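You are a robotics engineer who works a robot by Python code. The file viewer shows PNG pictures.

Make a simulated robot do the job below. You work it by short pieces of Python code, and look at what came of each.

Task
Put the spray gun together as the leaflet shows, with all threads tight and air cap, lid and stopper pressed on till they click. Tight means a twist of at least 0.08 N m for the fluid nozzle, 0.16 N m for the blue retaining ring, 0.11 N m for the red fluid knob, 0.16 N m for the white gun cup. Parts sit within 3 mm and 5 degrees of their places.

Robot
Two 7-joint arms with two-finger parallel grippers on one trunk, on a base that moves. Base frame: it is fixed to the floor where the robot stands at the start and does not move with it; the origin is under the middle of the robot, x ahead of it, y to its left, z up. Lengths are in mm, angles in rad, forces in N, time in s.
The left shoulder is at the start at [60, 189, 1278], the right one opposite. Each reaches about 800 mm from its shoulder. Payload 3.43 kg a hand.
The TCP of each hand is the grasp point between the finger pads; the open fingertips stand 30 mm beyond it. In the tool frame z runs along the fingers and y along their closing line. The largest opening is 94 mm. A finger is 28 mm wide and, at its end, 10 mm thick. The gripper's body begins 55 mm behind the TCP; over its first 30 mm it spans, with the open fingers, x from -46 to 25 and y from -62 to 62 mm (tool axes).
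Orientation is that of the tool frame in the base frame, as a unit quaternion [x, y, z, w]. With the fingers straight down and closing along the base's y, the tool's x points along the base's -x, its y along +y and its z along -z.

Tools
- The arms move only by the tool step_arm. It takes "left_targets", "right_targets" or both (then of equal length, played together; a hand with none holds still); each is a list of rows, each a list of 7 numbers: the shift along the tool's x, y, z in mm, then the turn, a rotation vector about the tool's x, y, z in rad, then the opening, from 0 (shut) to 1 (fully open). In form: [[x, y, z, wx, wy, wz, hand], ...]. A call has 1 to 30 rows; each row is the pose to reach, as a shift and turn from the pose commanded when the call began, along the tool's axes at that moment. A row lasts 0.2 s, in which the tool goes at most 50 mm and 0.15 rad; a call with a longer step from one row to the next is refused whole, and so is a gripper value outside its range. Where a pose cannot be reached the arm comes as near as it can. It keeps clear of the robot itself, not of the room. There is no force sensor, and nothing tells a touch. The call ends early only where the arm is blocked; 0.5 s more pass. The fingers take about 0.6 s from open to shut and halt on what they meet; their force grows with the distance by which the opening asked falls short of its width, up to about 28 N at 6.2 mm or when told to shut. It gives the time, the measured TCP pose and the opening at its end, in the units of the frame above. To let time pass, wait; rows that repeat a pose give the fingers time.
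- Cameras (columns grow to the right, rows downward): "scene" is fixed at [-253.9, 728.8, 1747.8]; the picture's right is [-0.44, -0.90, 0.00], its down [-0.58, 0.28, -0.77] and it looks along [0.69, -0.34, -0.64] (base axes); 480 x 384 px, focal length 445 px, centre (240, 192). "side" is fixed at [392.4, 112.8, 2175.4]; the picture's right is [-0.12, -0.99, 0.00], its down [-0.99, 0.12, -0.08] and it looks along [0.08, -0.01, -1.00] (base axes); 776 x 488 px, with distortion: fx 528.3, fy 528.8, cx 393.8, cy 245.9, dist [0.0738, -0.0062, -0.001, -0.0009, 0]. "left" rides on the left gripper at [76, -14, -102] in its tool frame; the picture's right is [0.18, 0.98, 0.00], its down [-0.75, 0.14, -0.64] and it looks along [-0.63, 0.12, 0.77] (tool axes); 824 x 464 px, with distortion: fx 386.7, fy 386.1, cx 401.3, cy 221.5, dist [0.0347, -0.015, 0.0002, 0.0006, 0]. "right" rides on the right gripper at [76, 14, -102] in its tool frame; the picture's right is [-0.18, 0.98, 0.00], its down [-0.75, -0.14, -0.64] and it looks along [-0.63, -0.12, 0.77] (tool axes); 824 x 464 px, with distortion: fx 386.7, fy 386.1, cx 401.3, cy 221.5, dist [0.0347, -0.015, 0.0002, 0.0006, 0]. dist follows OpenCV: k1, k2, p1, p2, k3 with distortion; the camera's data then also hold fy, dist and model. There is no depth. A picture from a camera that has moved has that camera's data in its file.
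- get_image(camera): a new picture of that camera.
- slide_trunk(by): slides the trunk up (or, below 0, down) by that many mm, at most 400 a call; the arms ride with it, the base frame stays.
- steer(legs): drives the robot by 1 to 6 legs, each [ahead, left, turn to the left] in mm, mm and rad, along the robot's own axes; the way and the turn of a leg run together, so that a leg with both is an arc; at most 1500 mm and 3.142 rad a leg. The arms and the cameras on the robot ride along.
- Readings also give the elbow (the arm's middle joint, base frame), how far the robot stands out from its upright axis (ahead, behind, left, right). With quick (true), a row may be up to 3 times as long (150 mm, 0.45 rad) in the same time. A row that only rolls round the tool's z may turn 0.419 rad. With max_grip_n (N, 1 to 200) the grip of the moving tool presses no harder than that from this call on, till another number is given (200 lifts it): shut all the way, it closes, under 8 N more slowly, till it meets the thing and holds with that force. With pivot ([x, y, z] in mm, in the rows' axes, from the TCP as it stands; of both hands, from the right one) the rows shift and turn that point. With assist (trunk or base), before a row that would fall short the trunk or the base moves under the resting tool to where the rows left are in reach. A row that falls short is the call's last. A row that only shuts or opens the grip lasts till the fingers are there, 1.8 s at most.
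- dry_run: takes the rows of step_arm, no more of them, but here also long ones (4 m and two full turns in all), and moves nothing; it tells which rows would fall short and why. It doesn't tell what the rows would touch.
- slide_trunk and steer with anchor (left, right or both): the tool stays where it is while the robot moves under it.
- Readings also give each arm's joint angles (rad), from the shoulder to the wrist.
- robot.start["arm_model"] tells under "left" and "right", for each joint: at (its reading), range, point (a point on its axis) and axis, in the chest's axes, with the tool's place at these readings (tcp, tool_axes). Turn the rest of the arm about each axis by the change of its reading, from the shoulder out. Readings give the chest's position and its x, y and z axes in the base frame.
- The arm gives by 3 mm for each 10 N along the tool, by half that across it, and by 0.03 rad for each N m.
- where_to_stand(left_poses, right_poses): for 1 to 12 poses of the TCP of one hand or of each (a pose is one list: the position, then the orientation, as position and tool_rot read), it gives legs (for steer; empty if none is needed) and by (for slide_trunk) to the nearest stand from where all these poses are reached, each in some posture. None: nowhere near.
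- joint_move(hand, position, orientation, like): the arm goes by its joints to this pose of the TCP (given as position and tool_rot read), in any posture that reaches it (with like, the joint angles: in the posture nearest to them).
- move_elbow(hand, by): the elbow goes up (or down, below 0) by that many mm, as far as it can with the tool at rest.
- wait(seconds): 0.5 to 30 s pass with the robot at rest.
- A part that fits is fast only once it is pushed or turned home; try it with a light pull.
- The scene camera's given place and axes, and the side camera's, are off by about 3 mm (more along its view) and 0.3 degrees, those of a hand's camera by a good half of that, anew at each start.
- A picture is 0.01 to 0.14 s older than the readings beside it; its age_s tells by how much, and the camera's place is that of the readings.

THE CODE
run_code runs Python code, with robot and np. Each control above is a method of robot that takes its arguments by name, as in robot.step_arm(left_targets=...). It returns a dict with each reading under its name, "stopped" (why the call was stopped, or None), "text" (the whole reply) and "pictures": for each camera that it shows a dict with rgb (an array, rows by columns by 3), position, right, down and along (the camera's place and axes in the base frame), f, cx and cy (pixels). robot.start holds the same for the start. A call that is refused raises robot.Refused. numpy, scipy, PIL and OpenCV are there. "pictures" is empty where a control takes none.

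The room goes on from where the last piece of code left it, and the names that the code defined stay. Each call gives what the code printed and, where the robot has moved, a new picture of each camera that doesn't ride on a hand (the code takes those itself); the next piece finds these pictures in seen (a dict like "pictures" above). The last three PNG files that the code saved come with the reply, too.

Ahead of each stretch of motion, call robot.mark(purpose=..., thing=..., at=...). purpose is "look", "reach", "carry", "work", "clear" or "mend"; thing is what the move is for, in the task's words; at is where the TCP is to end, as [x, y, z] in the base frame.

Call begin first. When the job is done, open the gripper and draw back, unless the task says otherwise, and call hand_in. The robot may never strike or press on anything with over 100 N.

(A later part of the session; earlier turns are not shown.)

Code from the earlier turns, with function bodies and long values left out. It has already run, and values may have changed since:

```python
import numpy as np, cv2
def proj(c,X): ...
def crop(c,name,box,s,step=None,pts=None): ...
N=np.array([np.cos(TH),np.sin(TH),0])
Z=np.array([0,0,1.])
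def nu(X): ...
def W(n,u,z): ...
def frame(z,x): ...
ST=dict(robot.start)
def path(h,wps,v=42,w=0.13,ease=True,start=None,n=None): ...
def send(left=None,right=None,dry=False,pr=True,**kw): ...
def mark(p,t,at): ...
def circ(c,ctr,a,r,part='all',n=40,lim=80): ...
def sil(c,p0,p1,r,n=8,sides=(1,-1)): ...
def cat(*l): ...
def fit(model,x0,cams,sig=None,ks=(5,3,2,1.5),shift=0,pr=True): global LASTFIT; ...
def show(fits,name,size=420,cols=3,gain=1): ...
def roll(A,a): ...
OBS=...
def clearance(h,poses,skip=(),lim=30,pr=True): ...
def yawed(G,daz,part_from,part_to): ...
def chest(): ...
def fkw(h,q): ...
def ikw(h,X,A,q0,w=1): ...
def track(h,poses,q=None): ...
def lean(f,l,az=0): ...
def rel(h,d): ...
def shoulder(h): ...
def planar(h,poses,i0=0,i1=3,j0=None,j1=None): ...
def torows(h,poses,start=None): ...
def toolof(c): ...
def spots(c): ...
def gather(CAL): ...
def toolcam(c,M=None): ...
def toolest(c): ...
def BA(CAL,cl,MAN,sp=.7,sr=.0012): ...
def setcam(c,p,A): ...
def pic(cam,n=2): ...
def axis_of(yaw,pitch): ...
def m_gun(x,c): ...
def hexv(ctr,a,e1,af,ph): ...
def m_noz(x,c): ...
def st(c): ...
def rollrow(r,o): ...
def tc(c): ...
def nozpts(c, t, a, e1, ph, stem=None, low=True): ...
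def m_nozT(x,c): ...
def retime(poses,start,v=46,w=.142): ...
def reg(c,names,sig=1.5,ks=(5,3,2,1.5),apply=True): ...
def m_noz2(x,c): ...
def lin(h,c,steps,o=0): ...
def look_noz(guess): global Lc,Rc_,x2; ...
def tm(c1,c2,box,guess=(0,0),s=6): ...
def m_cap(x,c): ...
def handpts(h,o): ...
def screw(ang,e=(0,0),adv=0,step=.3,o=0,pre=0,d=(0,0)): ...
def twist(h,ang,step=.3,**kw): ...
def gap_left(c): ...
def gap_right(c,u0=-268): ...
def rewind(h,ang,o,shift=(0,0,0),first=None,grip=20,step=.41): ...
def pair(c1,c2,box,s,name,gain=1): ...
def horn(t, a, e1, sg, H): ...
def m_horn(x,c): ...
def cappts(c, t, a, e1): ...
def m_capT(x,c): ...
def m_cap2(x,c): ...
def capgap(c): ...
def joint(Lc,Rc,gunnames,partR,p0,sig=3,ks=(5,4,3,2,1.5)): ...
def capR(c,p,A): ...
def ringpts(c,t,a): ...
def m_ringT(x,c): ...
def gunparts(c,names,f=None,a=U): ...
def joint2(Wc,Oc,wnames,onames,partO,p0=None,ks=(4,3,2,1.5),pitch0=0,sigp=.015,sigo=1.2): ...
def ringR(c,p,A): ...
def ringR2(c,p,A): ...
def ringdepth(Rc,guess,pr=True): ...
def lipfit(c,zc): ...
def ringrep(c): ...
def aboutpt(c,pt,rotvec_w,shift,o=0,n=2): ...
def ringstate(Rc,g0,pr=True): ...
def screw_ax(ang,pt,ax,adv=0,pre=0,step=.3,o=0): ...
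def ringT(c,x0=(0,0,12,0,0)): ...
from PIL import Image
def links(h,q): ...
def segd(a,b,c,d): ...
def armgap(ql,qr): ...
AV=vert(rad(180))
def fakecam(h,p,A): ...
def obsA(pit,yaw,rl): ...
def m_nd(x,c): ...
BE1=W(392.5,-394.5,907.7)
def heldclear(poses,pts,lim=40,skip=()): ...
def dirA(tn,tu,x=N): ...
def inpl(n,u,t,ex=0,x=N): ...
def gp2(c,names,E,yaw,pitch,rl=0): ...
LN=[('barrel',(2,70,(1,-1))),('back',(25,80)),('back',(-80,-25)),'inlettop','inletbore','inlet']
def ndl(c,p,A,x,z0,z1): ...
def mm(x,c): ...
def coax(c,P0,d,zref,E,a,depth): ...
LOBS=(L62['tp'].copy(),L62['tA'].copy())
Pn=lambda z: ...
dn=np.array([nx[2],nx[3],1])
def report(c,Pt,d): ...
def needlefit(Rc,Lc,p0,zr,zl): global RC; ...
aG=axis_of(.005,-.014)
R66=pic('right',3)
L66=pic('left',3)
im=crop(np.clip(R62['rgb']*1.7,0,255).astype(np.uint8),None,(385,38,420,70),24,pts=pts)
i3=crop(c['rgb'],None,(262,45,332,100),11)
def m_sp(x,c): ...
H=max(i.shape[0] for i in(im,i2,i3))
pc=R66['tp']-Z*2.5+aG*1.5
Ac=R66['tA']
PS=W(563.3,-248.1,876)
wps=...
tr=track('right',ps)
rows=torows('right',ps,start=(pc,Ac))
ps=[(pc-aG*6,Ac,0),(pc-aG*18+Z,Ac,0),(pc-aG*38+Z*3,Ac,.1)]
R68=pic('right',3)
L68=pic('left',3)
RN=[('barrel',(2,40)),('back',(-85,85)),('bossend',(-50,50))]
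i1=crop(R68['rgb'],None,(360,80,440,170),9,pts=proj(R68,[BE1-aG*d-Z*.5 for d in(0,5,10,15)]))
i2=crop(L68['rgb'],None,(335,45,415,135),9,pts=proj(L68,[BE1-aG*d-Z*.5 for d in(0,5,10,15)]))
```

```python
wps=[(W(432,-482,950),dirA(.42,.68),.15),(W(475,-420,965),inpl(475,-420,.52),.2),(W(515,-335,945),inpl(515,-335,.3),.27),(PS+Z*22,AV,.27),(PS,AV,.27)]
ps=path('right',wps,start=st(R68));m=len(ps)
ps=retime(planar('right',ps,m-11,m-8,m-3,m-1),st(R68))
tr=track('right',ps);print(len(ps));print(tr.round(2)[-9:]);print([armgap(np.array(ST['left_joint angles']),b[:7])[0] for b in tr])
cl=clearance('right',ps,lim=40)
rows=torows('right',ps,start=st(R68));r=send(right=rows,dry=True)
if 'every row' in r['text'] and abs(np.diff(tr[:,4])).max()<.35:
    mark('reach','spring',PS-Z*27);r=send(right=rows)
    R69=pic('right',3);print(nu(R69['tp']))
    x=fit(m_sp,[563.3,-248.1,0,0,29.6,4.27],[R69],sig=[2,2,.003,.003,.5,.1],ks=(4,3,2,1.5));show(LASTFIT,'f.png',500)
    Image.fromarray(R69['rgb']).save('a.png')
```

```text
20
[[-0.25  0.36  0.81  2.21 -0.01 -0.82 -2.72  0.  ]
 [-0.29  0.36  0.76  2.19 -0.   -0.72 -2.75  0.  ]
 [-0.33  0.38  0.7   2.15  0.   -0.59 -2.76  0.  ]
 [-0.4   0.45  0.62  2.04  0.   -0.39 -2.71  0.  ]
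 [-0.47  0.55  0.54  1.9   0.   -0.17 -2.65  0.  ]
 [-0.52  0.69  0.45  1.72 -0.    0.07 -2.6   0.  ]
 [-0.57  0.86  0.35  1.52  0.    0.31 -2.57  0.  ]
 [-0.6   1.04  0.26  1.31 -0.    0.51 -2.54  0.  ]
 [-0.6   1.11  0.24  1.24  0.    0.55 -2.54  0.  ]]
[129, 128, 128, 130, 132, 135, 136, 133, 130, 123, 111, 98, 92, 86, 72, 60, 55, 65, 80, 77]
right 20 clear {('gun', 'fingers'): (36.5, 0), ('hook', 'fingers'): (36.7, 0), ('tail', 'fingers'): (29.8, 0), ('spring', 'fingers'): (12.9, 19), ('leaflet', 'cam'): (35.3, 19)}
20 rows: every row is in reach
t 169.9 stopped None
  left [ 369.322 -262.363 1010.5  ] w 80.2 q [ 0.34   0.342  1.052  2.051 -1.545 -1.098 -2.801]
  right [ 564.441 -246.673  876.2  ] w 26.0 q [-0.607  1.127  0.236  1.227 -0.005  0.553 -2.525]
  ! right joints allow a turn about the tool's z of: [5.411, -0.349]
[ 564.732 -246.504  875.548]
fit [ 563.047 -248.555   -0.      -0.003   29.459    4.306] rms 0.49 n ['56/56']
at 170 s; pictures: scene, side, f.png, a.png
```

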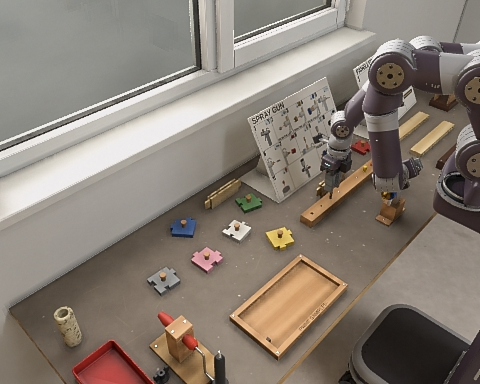

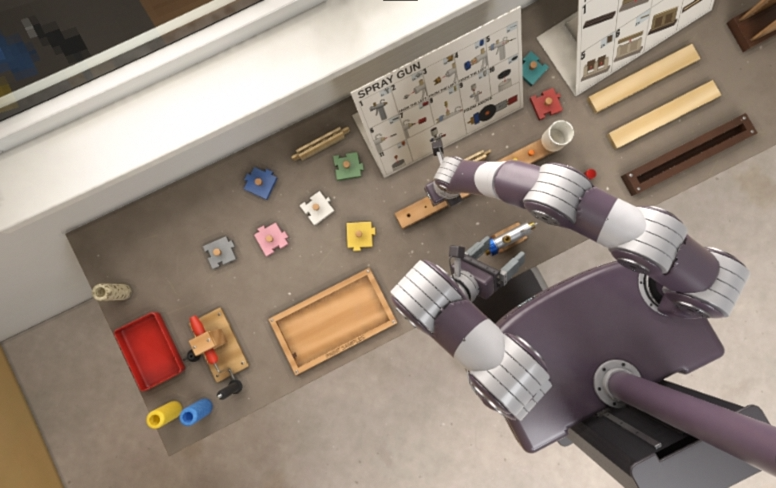

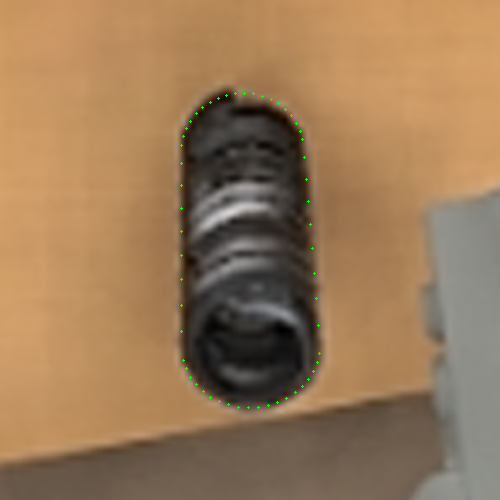

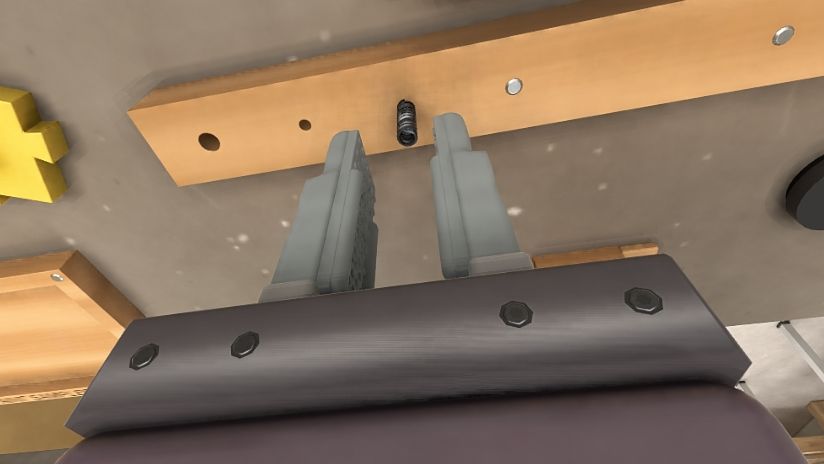

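```python
PG=W(563.1,-248.6,849.3)
ps=[(PG+Z*11,AV,.24),(PG,AV,.2)]
rows=torows('right',ps,start=st(R69));rows.append(rollrow(rows[-1],0))
r=send(right=rows,max_grip_n=12)
R70=pic('right',3);print(nu(R70['tp']),[nu(a).round(3) for a in R70['tA'].T])
crop(R70['rgb'],'a.png',(350,90,450,190),9,pts=proj(R70,circ(R70,W(563.1,-248.6,799.9),Z,4.3,'near')[0]))
```

```text
t 171.3 stopped None
  left [ 369.683 -261.963 1010.4  ] w 80.2 q [ 0.342  0.342  1.052  2.049 -1.546 -1.098 -2.8  ]
  right [ 561.261 -247.207  849.4  ] w 8.6 q [-0.606  1.189  0.246  1.19  -0.002  0.515 -2.536]
  ! right joints allow a turn about the tool's z of: [5.411, -0.349]
[ 561.962 -248.148  848.967] [array([1.   , 0.003, 0.001]), array([ 0.003, -1.   ,  0.001]), array([ 0.001, -0.001, -1.   ])]
at 171 s; pictures: scene, side, a.png
```

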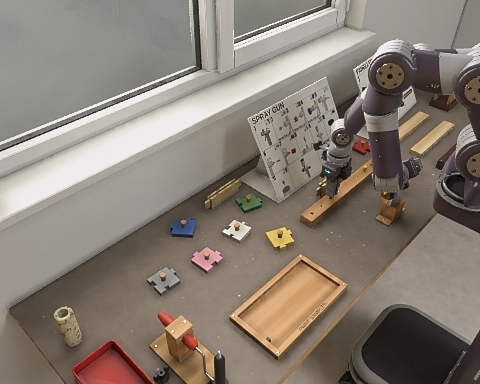

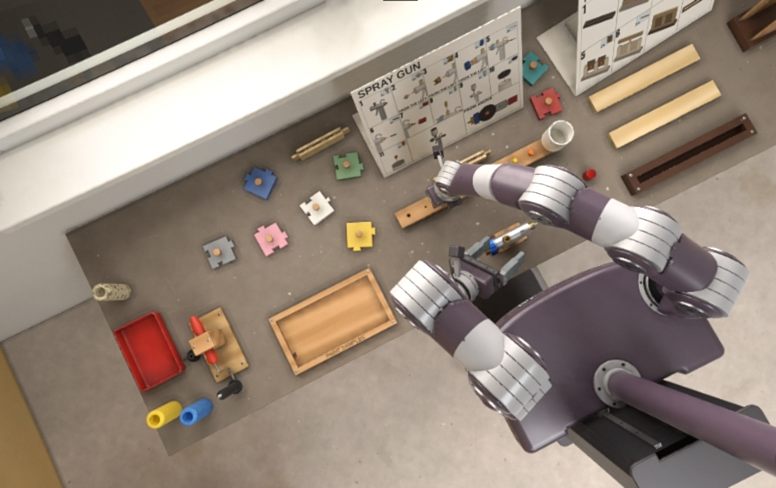

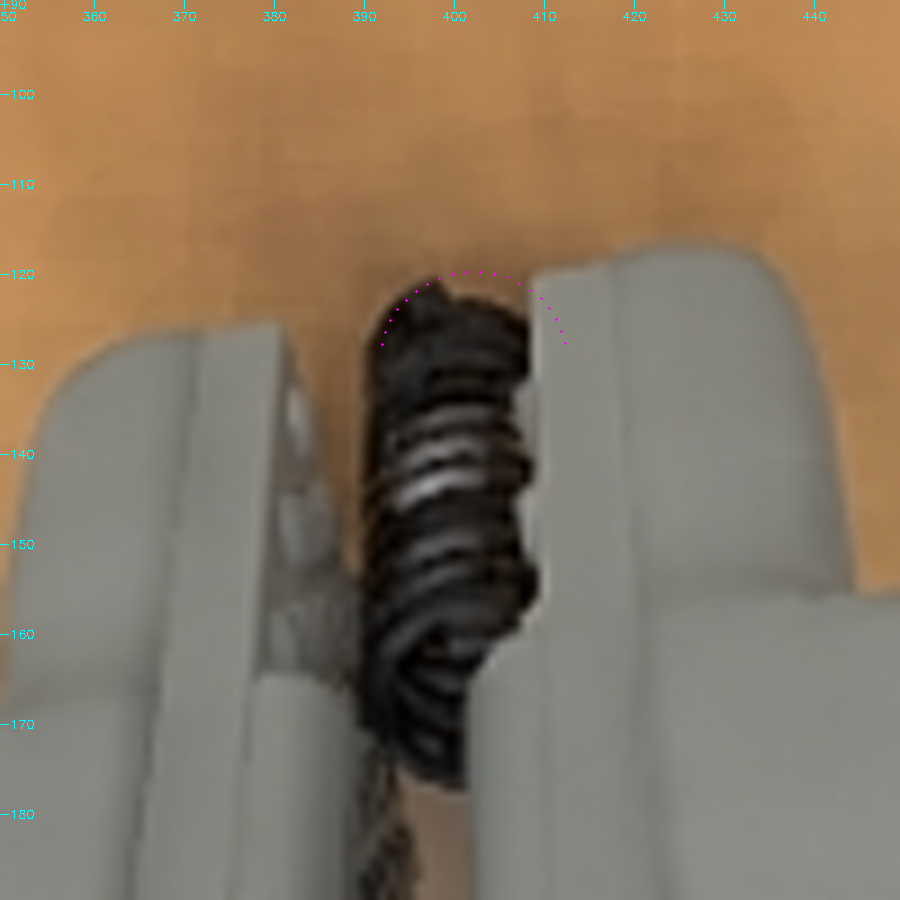

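```python
OBS.pop('spring',None);OBS['peg']=('c',563.1,-248.6,3,822)
p0,A0=st(R70);AW=frame(aG,N);PP=BE1-aG*69-N*1.1
wps=[(p0+Z*30,A0,0,20),(W(560,-253,900),A0,0),(W(515,-335,945),inpl(515,-335,.3),0),(W(475,-420,962),inpl(475,-420,.52),0),(W(435,-478,948),dirA(.42,.68),0),(W(400,-478,914),dirA(.1,.985),0),(PP,AW,0)]
ps=retime(planar('right',path('right',wps,start=st(R70)),2,4,8,11),st(R70))
tr=track('right',ps);print(len(ps));print(tr.round(2)[:12]);print([armgap(np.array(ST['left_joint angles']),b[:7])[0] for b in tr])
clearance('right',ps,lim=40);heldclear(ps[2:],np.array([[0,0,30],[0,0,50.]]),50)
rows=torows('right',ps,start=st(R70));r=send(right=rows,dry=True)
if 'every row' in r['text'] and abs(np.diff(tr[:,4])).max()<.37:
    mark('carry','spring',BE1-aG*33);r=send(right=rows)
    R71=pic('right',3);L71=pic('left',3)
    i1=crop(R71['rgb'],None,(360,70,440,185),8);i2=crop(L71['rgb'],None,(345,20,435,135),8)
    Image.fromarray(np.hstack([i1,i2])).save('a.png')
```

```text
22
[[-0.6   1.16  0.25  1.21  0.    0.52 -2.54  0.  ]
 [-0.6   1.1   0.25  1.26  0.    0.53 -2.54  0.  ]
 [-0.58  0.96  0.3   1.41 -0.    0.42 -2.55  0.  ]
 [-0.55  0.79  0.39  1.61  0.    0.2  -2.58  0.  ]
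 [-0.5   0.64  0.48  1.8   0.   -0.03 -2.62  0.  ]
 [-0.45  0.53  0.57  1.95  0.   -0.25 -2.67  0.  ]
 [-0.38  0.44  0.65  2.07  0.   -0.47 -2.73  0.  ]
 [-0.32  0.4   0.73  2.15  0.   -0.64 -2.76  0.  ]
 [-0.28  0.38  0.78  2.18 -0.   -0.75 -2.74  0.  ]
 [-0.19  0.39  0.82  2.19 -0.13 -0.84 -2.68  0.  ]
 [-0.02  0.42  0.83  2.2  -0.38 -0.92 -2.62  0.  ]
 [ 0.16  0.48  0.82  2.18 -0.65 -0.95 -2.56  0.  ]]
[73, 78, 73, 59, 55, 66, 76, 87, 93, 103, 114, 122, 126, 132, 136, 136, 135, 135, 136, 136, 132, 129]
right 22 clear {('rack', 'fingers'): (28.2, 0), ('peg', 'fingers'): (6.2, 0), ('leaflet', 'cam'): (36.7, 0), ('tail', 'fingers'): (27.5, 21), ('gun', 'fingers'): (35.3, 21), ('hook', 'fingers'): (35.3, 21)}
held {'peg': (33.9, 0), 'gun': (15.5, 19), 'tail': (7.5, 19), 'hook': (15.5, 19)}
22 rows: every row is in reach
t 176.2 stopped None
  left [ 369.12  -263.781 1010.1  ] w 80.2 q [ 0.342  0.342  1.051  2.049 -1.546 -1.098 -2.8  ]
  right [ 390.601 -464.014  906.7  ] w 8.5 q [ 0.613  1.358  0.513  1.518 -2.159 -1.426 -1.777]
  ! right joints allow a turn about the tool's z of: [4.712, -1.222]
at 176 s; pictures: scene, side, a.png
```

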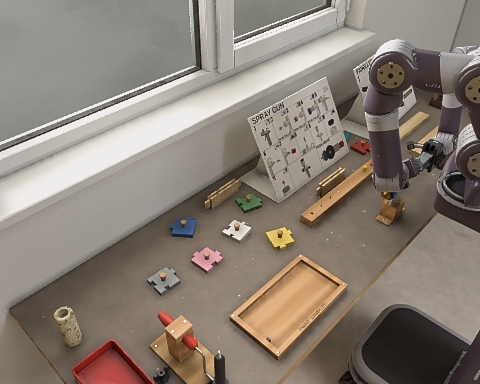

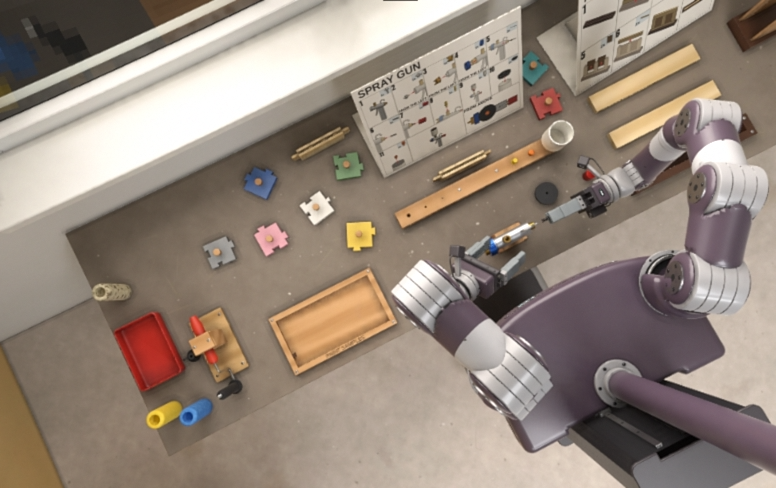

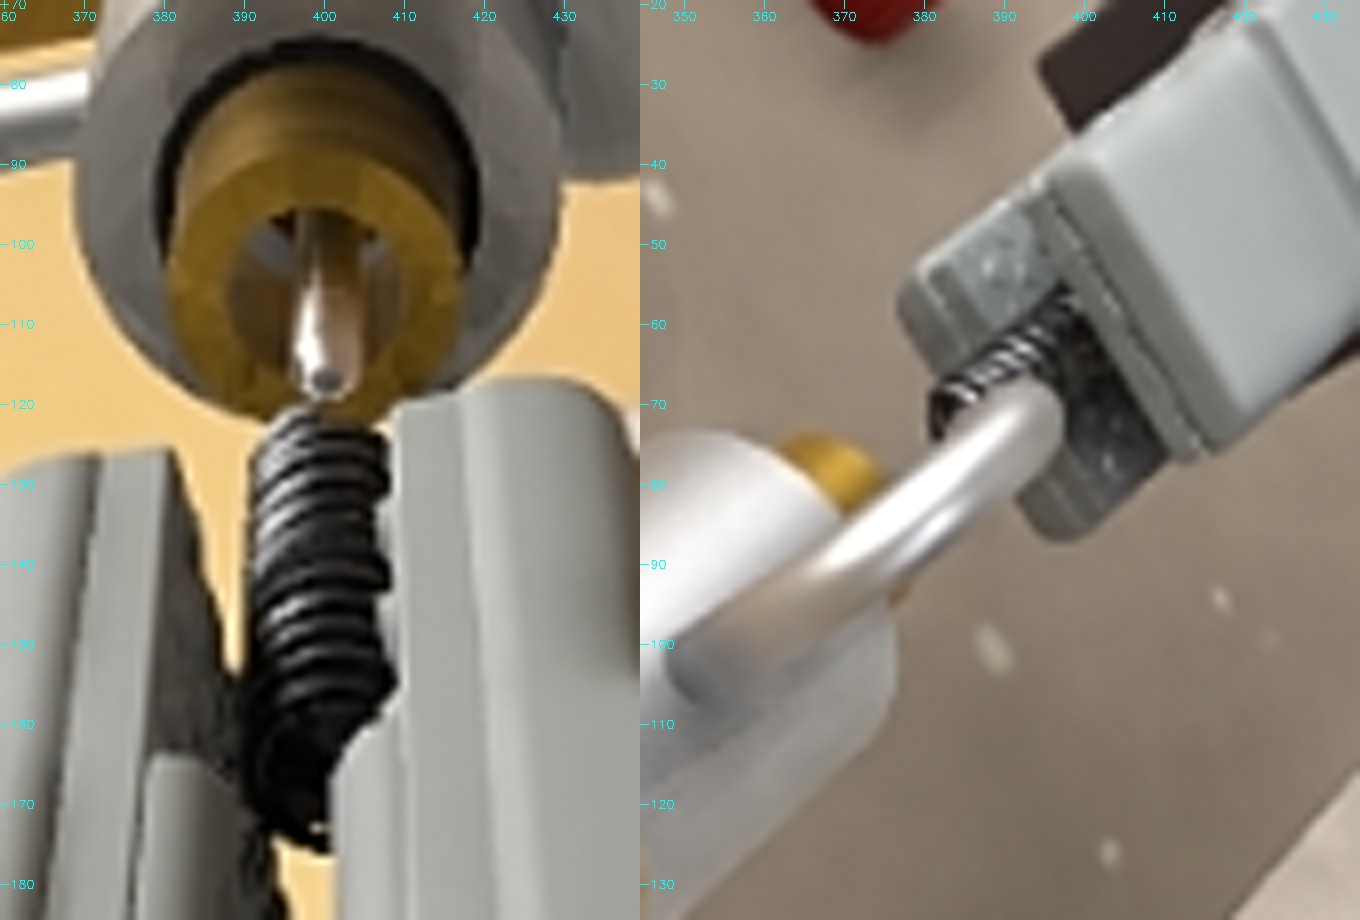

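```python
def rearfit(Rc,Lc,p0,part,y0,ysig,ks=(3,2,1.5),sp=1.5):
    setcam(Lc,*LOBS);A=Rc['tA'];pref=Rc['tp'].copy()
    def mm(x,c):
        d=W(*x[:3])-pref if c['cam']=='right' else W(*x[3:6]);p=W(*x[:3])
        l=gp2(c,RN if c['cam']=='right' else LN,BE1,*x[6:9])+part(c,p,A,x[9:])
        X,T=cat(*l);return X-d,T
    x=fit(mm,[*nu(p0),0,0,0,.005,-.014,0,*y0],[Rc,Lc],sig=[sp,sp,sp,.8,.8,.8,.003,.004,.02,*ysig],ks=ks);show(LASTFIT,'f.png',750)
    setcam(Rc,W(*x[:3]),A);return x
def Psp(y,z): return np.array([y[0]+y[2]*(z-35),y[1],z])
def sidesel(c,p0,p1,r,w,n=8):
    """silhouette on the side that faces world direction w"""
    best=max((1,-1),key=lambda s:(sil(c,p0,p1,r,2,(s,))[0][0]-p0)@w);return sil(c,p0,p1,r,n,(best,))
def springpart(c,p,A,y):
    P=lambda z:p+A@Psp(y,z);a=P(50)-P(20)
    if c['cam']=='right': return [sidesel(c,P(32),P(y[3]),4.2,Z),circ(c,P(y[3]-29.5+.4),a,4.2,(150,200),n=10)]
    return [sidesel(c,P(33),P(y[3]),4.2,N)]
RN=[('barrel',(2,40)),('back',(-100,100)),('bossend',(-110,110)),('rbore',(-100,100))]
x=rearfit(R71,L71,R71['tp'],springpart,[1,0,0,49.5],[.5,.15,.01,.7],ks=(4,3,2,1.5));ys=x[9:];ds=np.array([ys[2],0,1]);print(ys)
report(R71,Psp(ys,ys[3]),ds)
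```

```text
fit [ 389.789 -464.854  907.258   -0.093    0.04    -0.123    0.005   -0.015   -0.       0.817   -0.235    0.001   49.609] rms 0.45 n ['76/81', '136/144'] 
[ 0.817 -0.235  0.001 49.609]
depth -20.8 off [-1.39 -0.   -0.81] angle mrad [4. 0. 8.]
at 176 s; pictures: f.png
```

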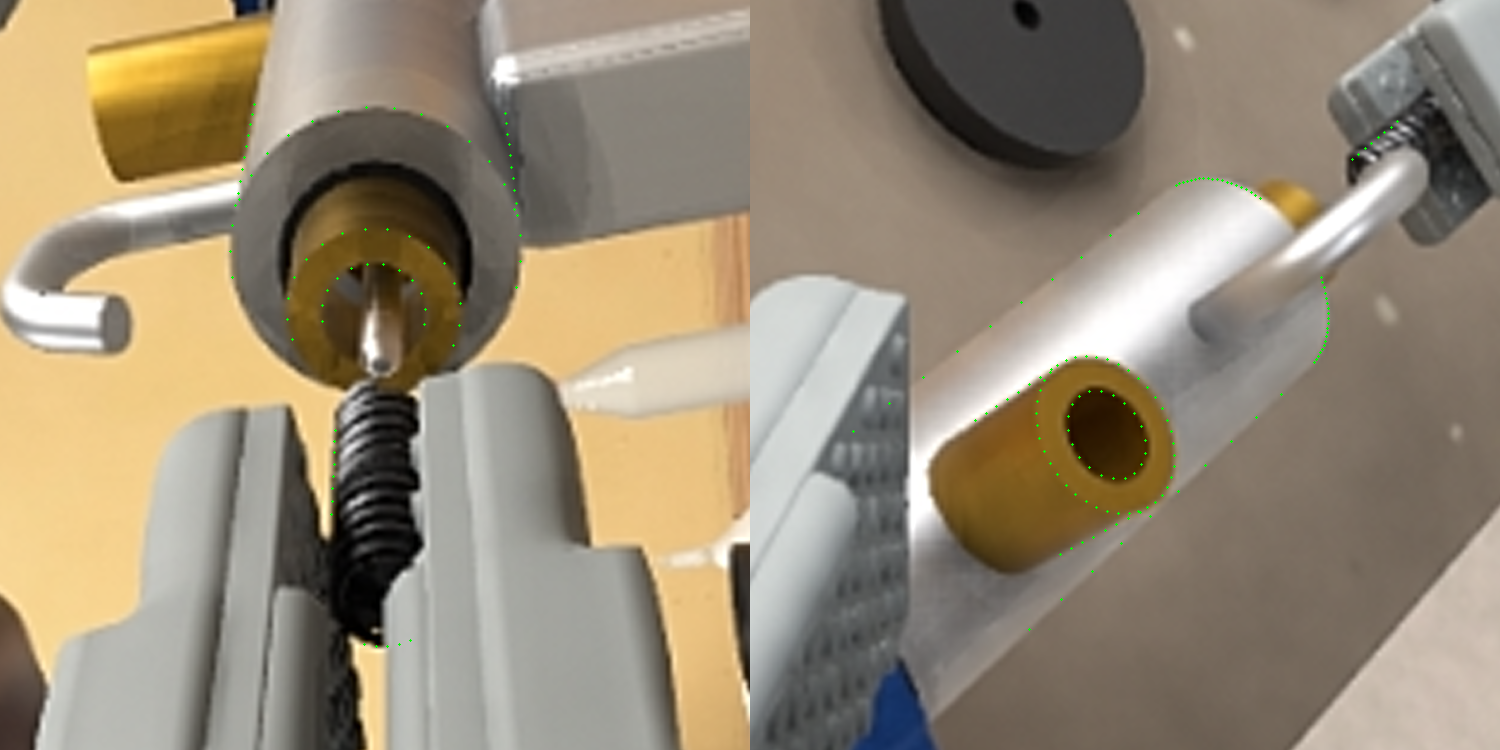

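```python
Pt=Psp(ys,ys[3])
ps=[(*coax(R71,Pt,ds,0,BE1-Z*.3-N*.2,aG,dp),0) for dp in(-17,-13,-8,-2.5)]
r=send(right=torows('right',ps,start=st(R71)))
R72=pic('right',3);L72=pic('left',3)
RN=[('barrel',(2,40)),('back',(-90,90)),('bossend',(-70,45))]
def springpart2(c,p,A,y):
    P=lambda z:p+A@Psp(y,z);a=P(50)-P(20)
    if c['cam']=='right': return [sidesel(c,P(30),P(42),4.2,Z),circ(c,P(y[3]-29.5+.4),a,4.2,(150,200),n=10)]
    return [sidesel(c,P(32),P(44),4.2,N)]
x=rearfit(R72,L72,ps[-1][0],springpart2,ys,[.2,.1,.003,.3]);report(R72,Pt,ds)
print(tm(L71,L72,(300,105,350,160)));pair(R71,R72,(360,85,440,185),8,'a.png',1.4)
```

```text
t 177.5 stopped None
  left [ 369.155 -263.687 1010.1  ] w 80.2 q [ 0.342  0.344  1.051  2.049 -1.546 -1.098 -2.798]
  right [ 391.913 -447.128  909.4  ] w 8.5 q [ 0.55   1.34   0.536  1.543 -2.091 -1.414 -1.815]
  ! right joints allow a turn about the tool's z of: [4.887, -1.222]
fit [ 390.928 -445.682  908.587   -0.059    0.231    0.017    0.005   -0.015   -0.001    0.802   -0.278    0.001   49.638] rms 0.44 n ['63/69', '136/144'] 
depth -1.6 off [-0.42  0.01  0.27] angle mrad [ 2. -0. -3.]
[0.115 0.066 0.998]
at 177 s; pictures: scene, side, f.png, a.png
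```

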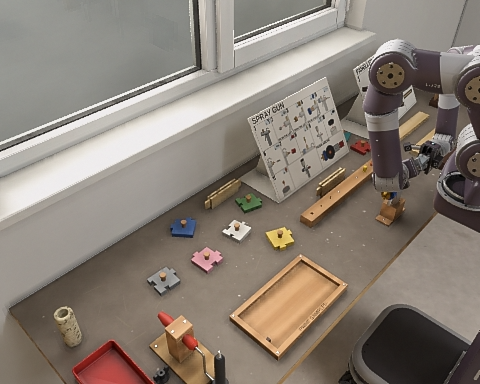

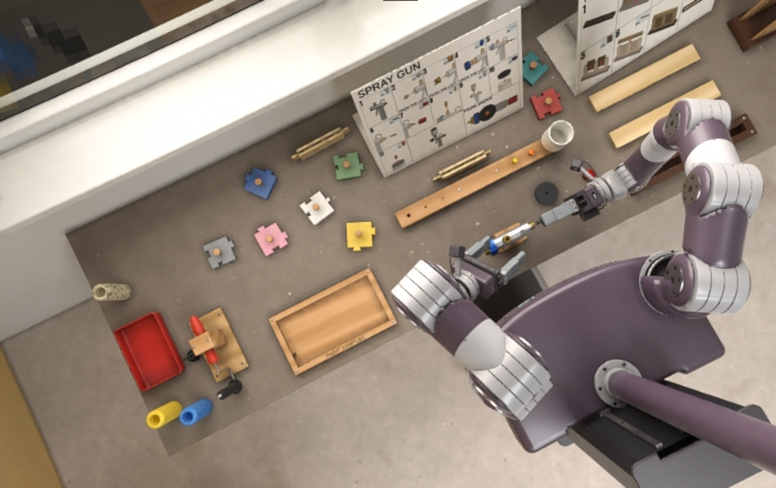

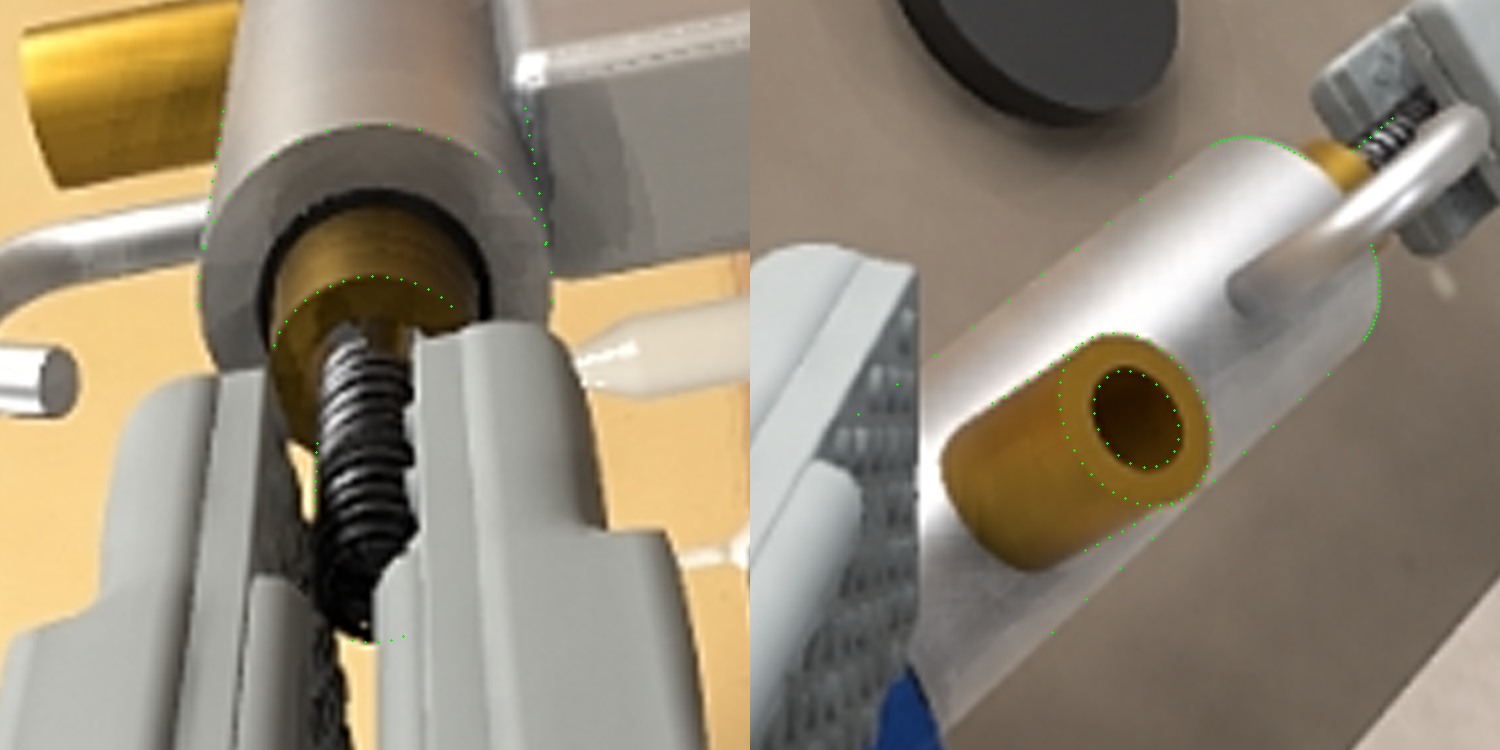

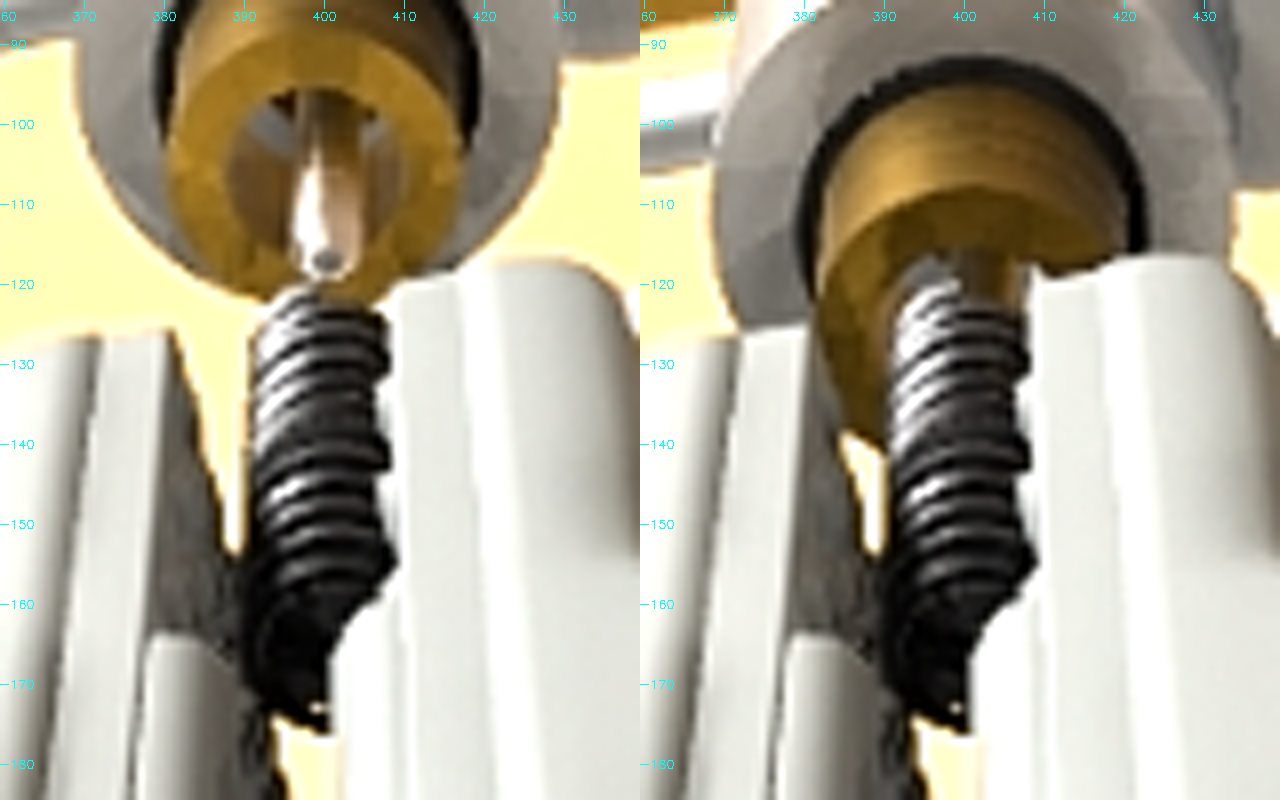

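```python
e=N*.3-Z*.25
r=send(right=lin('right',R72,[e+aG*d for d in(1,3,5.5)]))
R73=pic('right',3);L73=pic('left',3)
RN=[('barrel',(2,40)),('back',(-80,70)),('bossend',(-60,25))]
def springpart3(c,p,A,y):
    P=lambda z:p+A@Psp(y,z);a=P(50)-P(20)
    if c['cam']=='right': return [circ(c,P(y[3]-29.5+.4),a,4.2,(150,200),n=10)]
    return [sidesel(c,P(31),P(39),4.2,N)]
x=rearfit(R73,L73,R72['tp']+e+aG*5.5,springpart3,ys,[.2,.1,.003,.3]);report(R73,Pt,ds)
print(tm(L72,L73,(300,105,350,160)));pair(R72,R73,(360,85,440,185),8,'a.png',1.4)
```

```text
t 178.3 stopped None
  left [ 370.395 -265.529 1010.6  ] w 80.2 q [ 0.34   0.344  1.051  2.049 -1.546 -1.098 -2.798]
  right [ 391.566 -444.017  908.6  ] w 8.5 q [ 0.534  1.344  0.538  1.539 -2.079 -1.419 -1.819]
  ! right joints allow a turn about the tool's z of: [4.887, -1.222]
fit [ 391.339 -442.683  908.045   -0.442   -0.814    0.207    0.003   -0.018   -0.       0.809   -0.231    0.001   49.623] rms 0.42 n ['57/61', '138/144'] 
depth 1.4 off [-0.08  0.   -0.02] angle mrad [1. 0. 1.]
[-2.223  0.897  0.994]
at 178 s; pictures: scene, side, f.png, a.png
```

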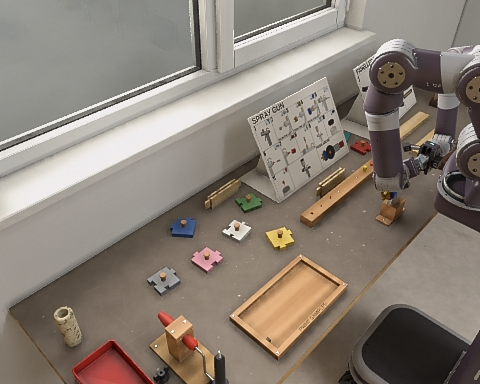

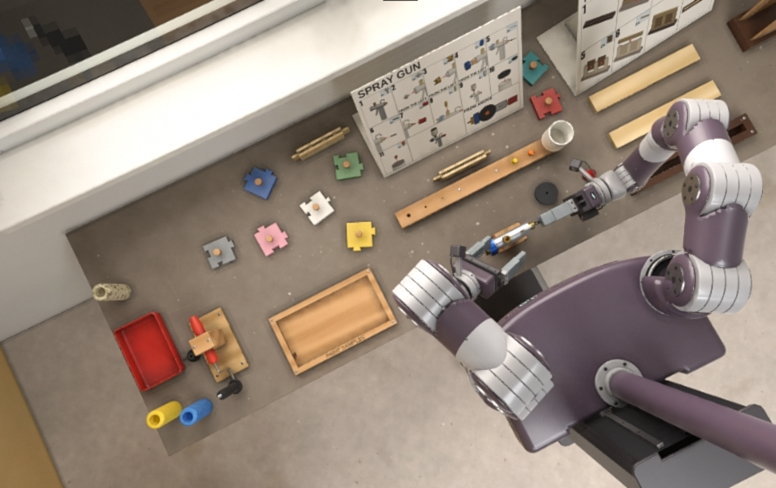

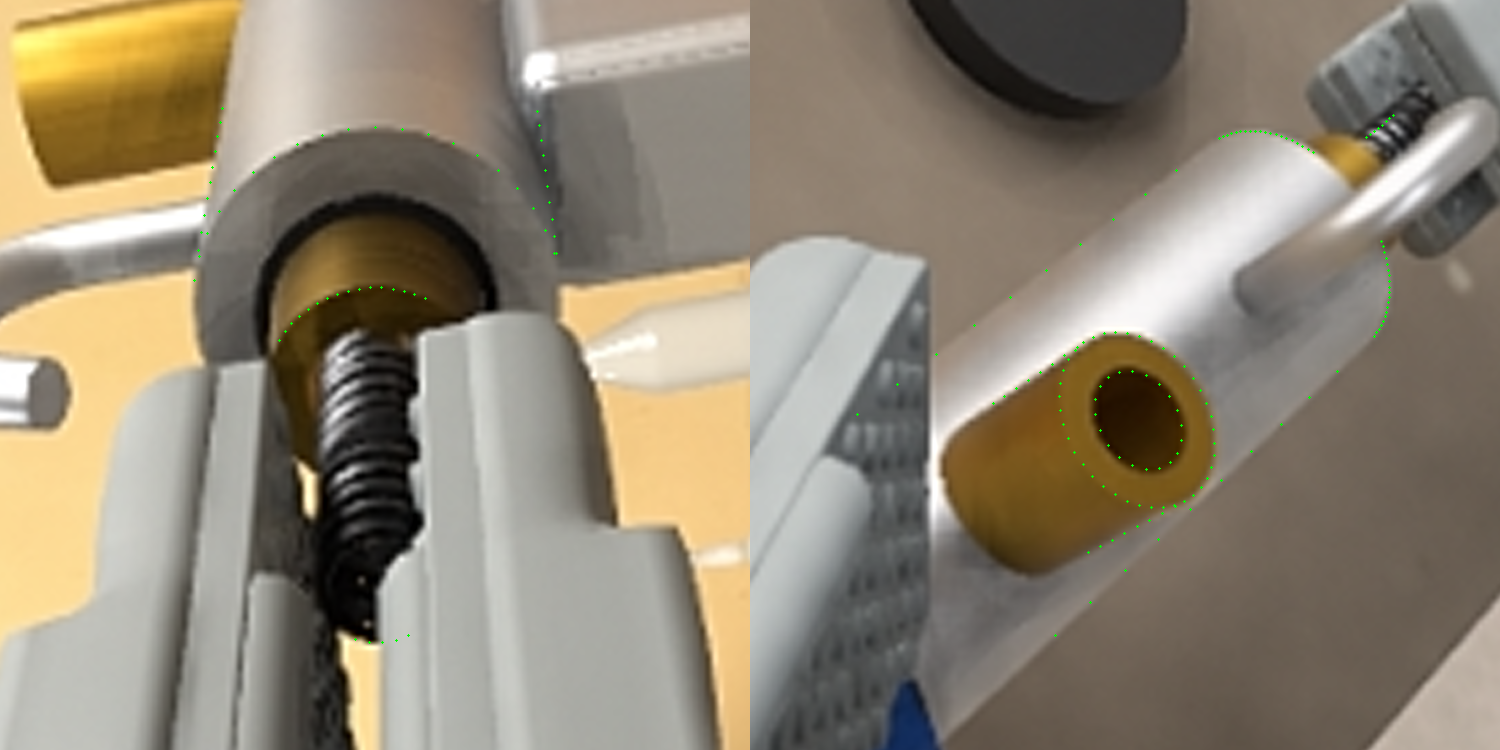

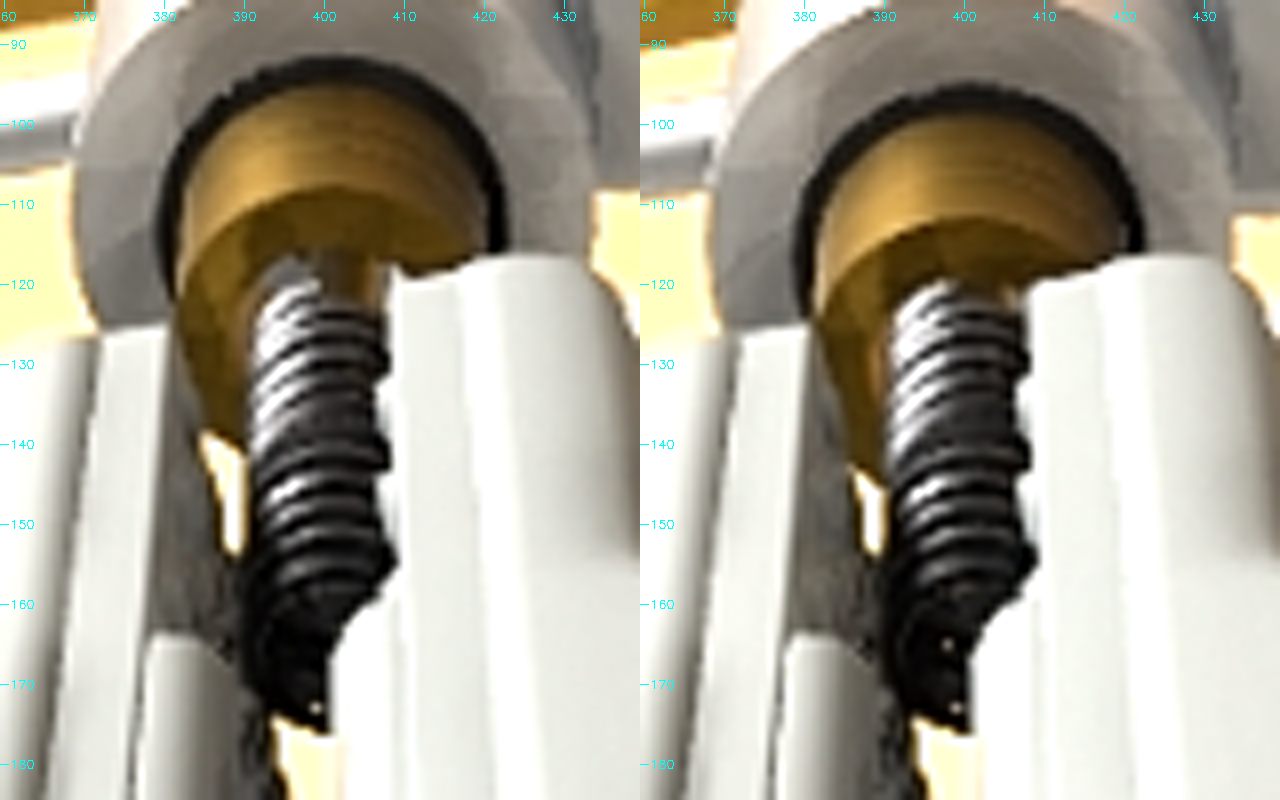

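```python
a=axis_of(.004,-.018)
pts=np.vstack([proj(R73,circ(R73,BE1,a,5.0,'all',n=40)[0]),proj(R73,circ(R73,BE1,a,8.38,(-70,70),n=40)[0])])
i1=crop(np.clip(R73['rgb']*1.6,0,255).astype(np.uint8),None,(382,106,416,146),22,pts=pts)
i2=crop(np.clip(R73['rgb']*1.6,0,255).astype(np.uint8),None,(382,106,416,146),22)
Image.fromarray(np.hstack([i1,i2])).save('g.png')
print(proj(R73,BE1+N*5),proj(R73,BE1),proj(R73,BE1+N*4.25),proj(R73,BE1+Z*5),proj(R73,BE1+Z*4.25))
for zf in(49,49.6,50.2,51):
    for xx in(.4,.8,1.2): print(zf,xx,proj(R73,R73['tp']+R73['tA']@[xx+4.25,-.1,zf]).round(1),end='; ')
    print()
```

```text
[[398.459 120.01 ]] [[400.659 131.062]] [[398.795 121.696]] [[388.931 133.103]] [[390.685 132.798]]
49 0.4 [[399.4 121.9]]; 49 0.8 [[399.2 121. ]]; 49 1.2 [[399.  120.1]]; 
49.6 0.4 [[399.4 121.3]]; 49.6 0.8 [[399.2 120.4]]; 49.6 1.2 [[399.  119.5]]; 
50.2 0.4 [[399.4 120.6]]; 50.2 0.8 [[399.2 119.7]]; 50.2 1.2 [[399.  118.8]]; 
51 0.4 [[399.4 119.8]]; 51 0.8 [[399.2 118.9]]; 51 1.2 [[399. 118.]];
at 178 s; pictures: g.png
```

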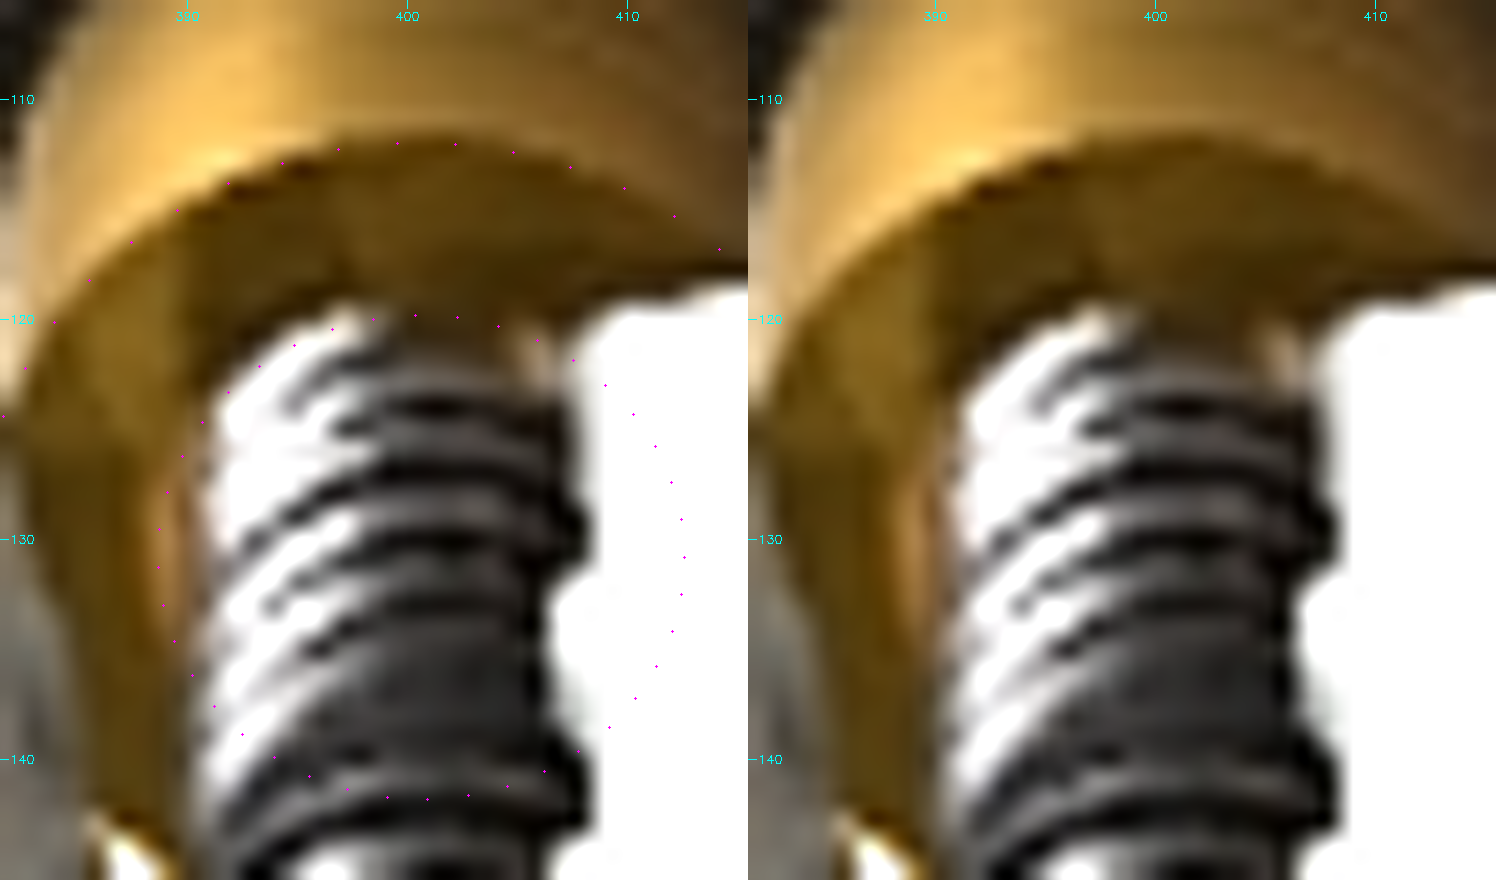

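```python
mark('mend','spring',R73['tp']+aG*3)
e=-N*.8-Z*.1
r=send(right=lin('right',R73,[-aG*3.8,e-aG*3.8,e-aG*1.8,e+aG*1.2]))
R74=pic('right',3);L74=pic('left',3)
RN=[('barrel',(2,40)),('back',(-70,60)),('bossend',(-50,15))]
x=rearfit(R74,L74,R73['tp']+e+aG*3.2,springpart3,ys,[.2,.1,.003,.3]);report(R74,Pt,ds)
print(tm(L72,L74,(300,105,350,160)));pair(R73,R74,(360,85,440,185),8,'a.png',1.4)
```

```text
t 179.4 stopped None
  left [ 370.524 -265.469 1010.6  ] w 80.2 q [ 0.34   0.344  1.051  2.049 -1.546 -1.098 -2.798]
  right [ 392.311 -443.439  909.1  ] w 8.6 q [ 0.536  1.34   0.541  1.543 -2.077 -1.414 -1.824]
  ! right joints allow a turn about the tool's z of: [4.887, -1.222]
fit [ 390.722 -442.676  907.789   -0.276   -0.831    0.158    0.003   -0.018   -0.       0.747   -0.241    0.001   49.471] rms 0.38 n ['57/61', '137/144'] 
depth 1.4 off [-0.65 -0.   -0.45] angle mrad [ 2. -0. -2.]
[-1.863  1.109  0.996]
at 179 s; pictures: scene, side, f.png, a.png
```

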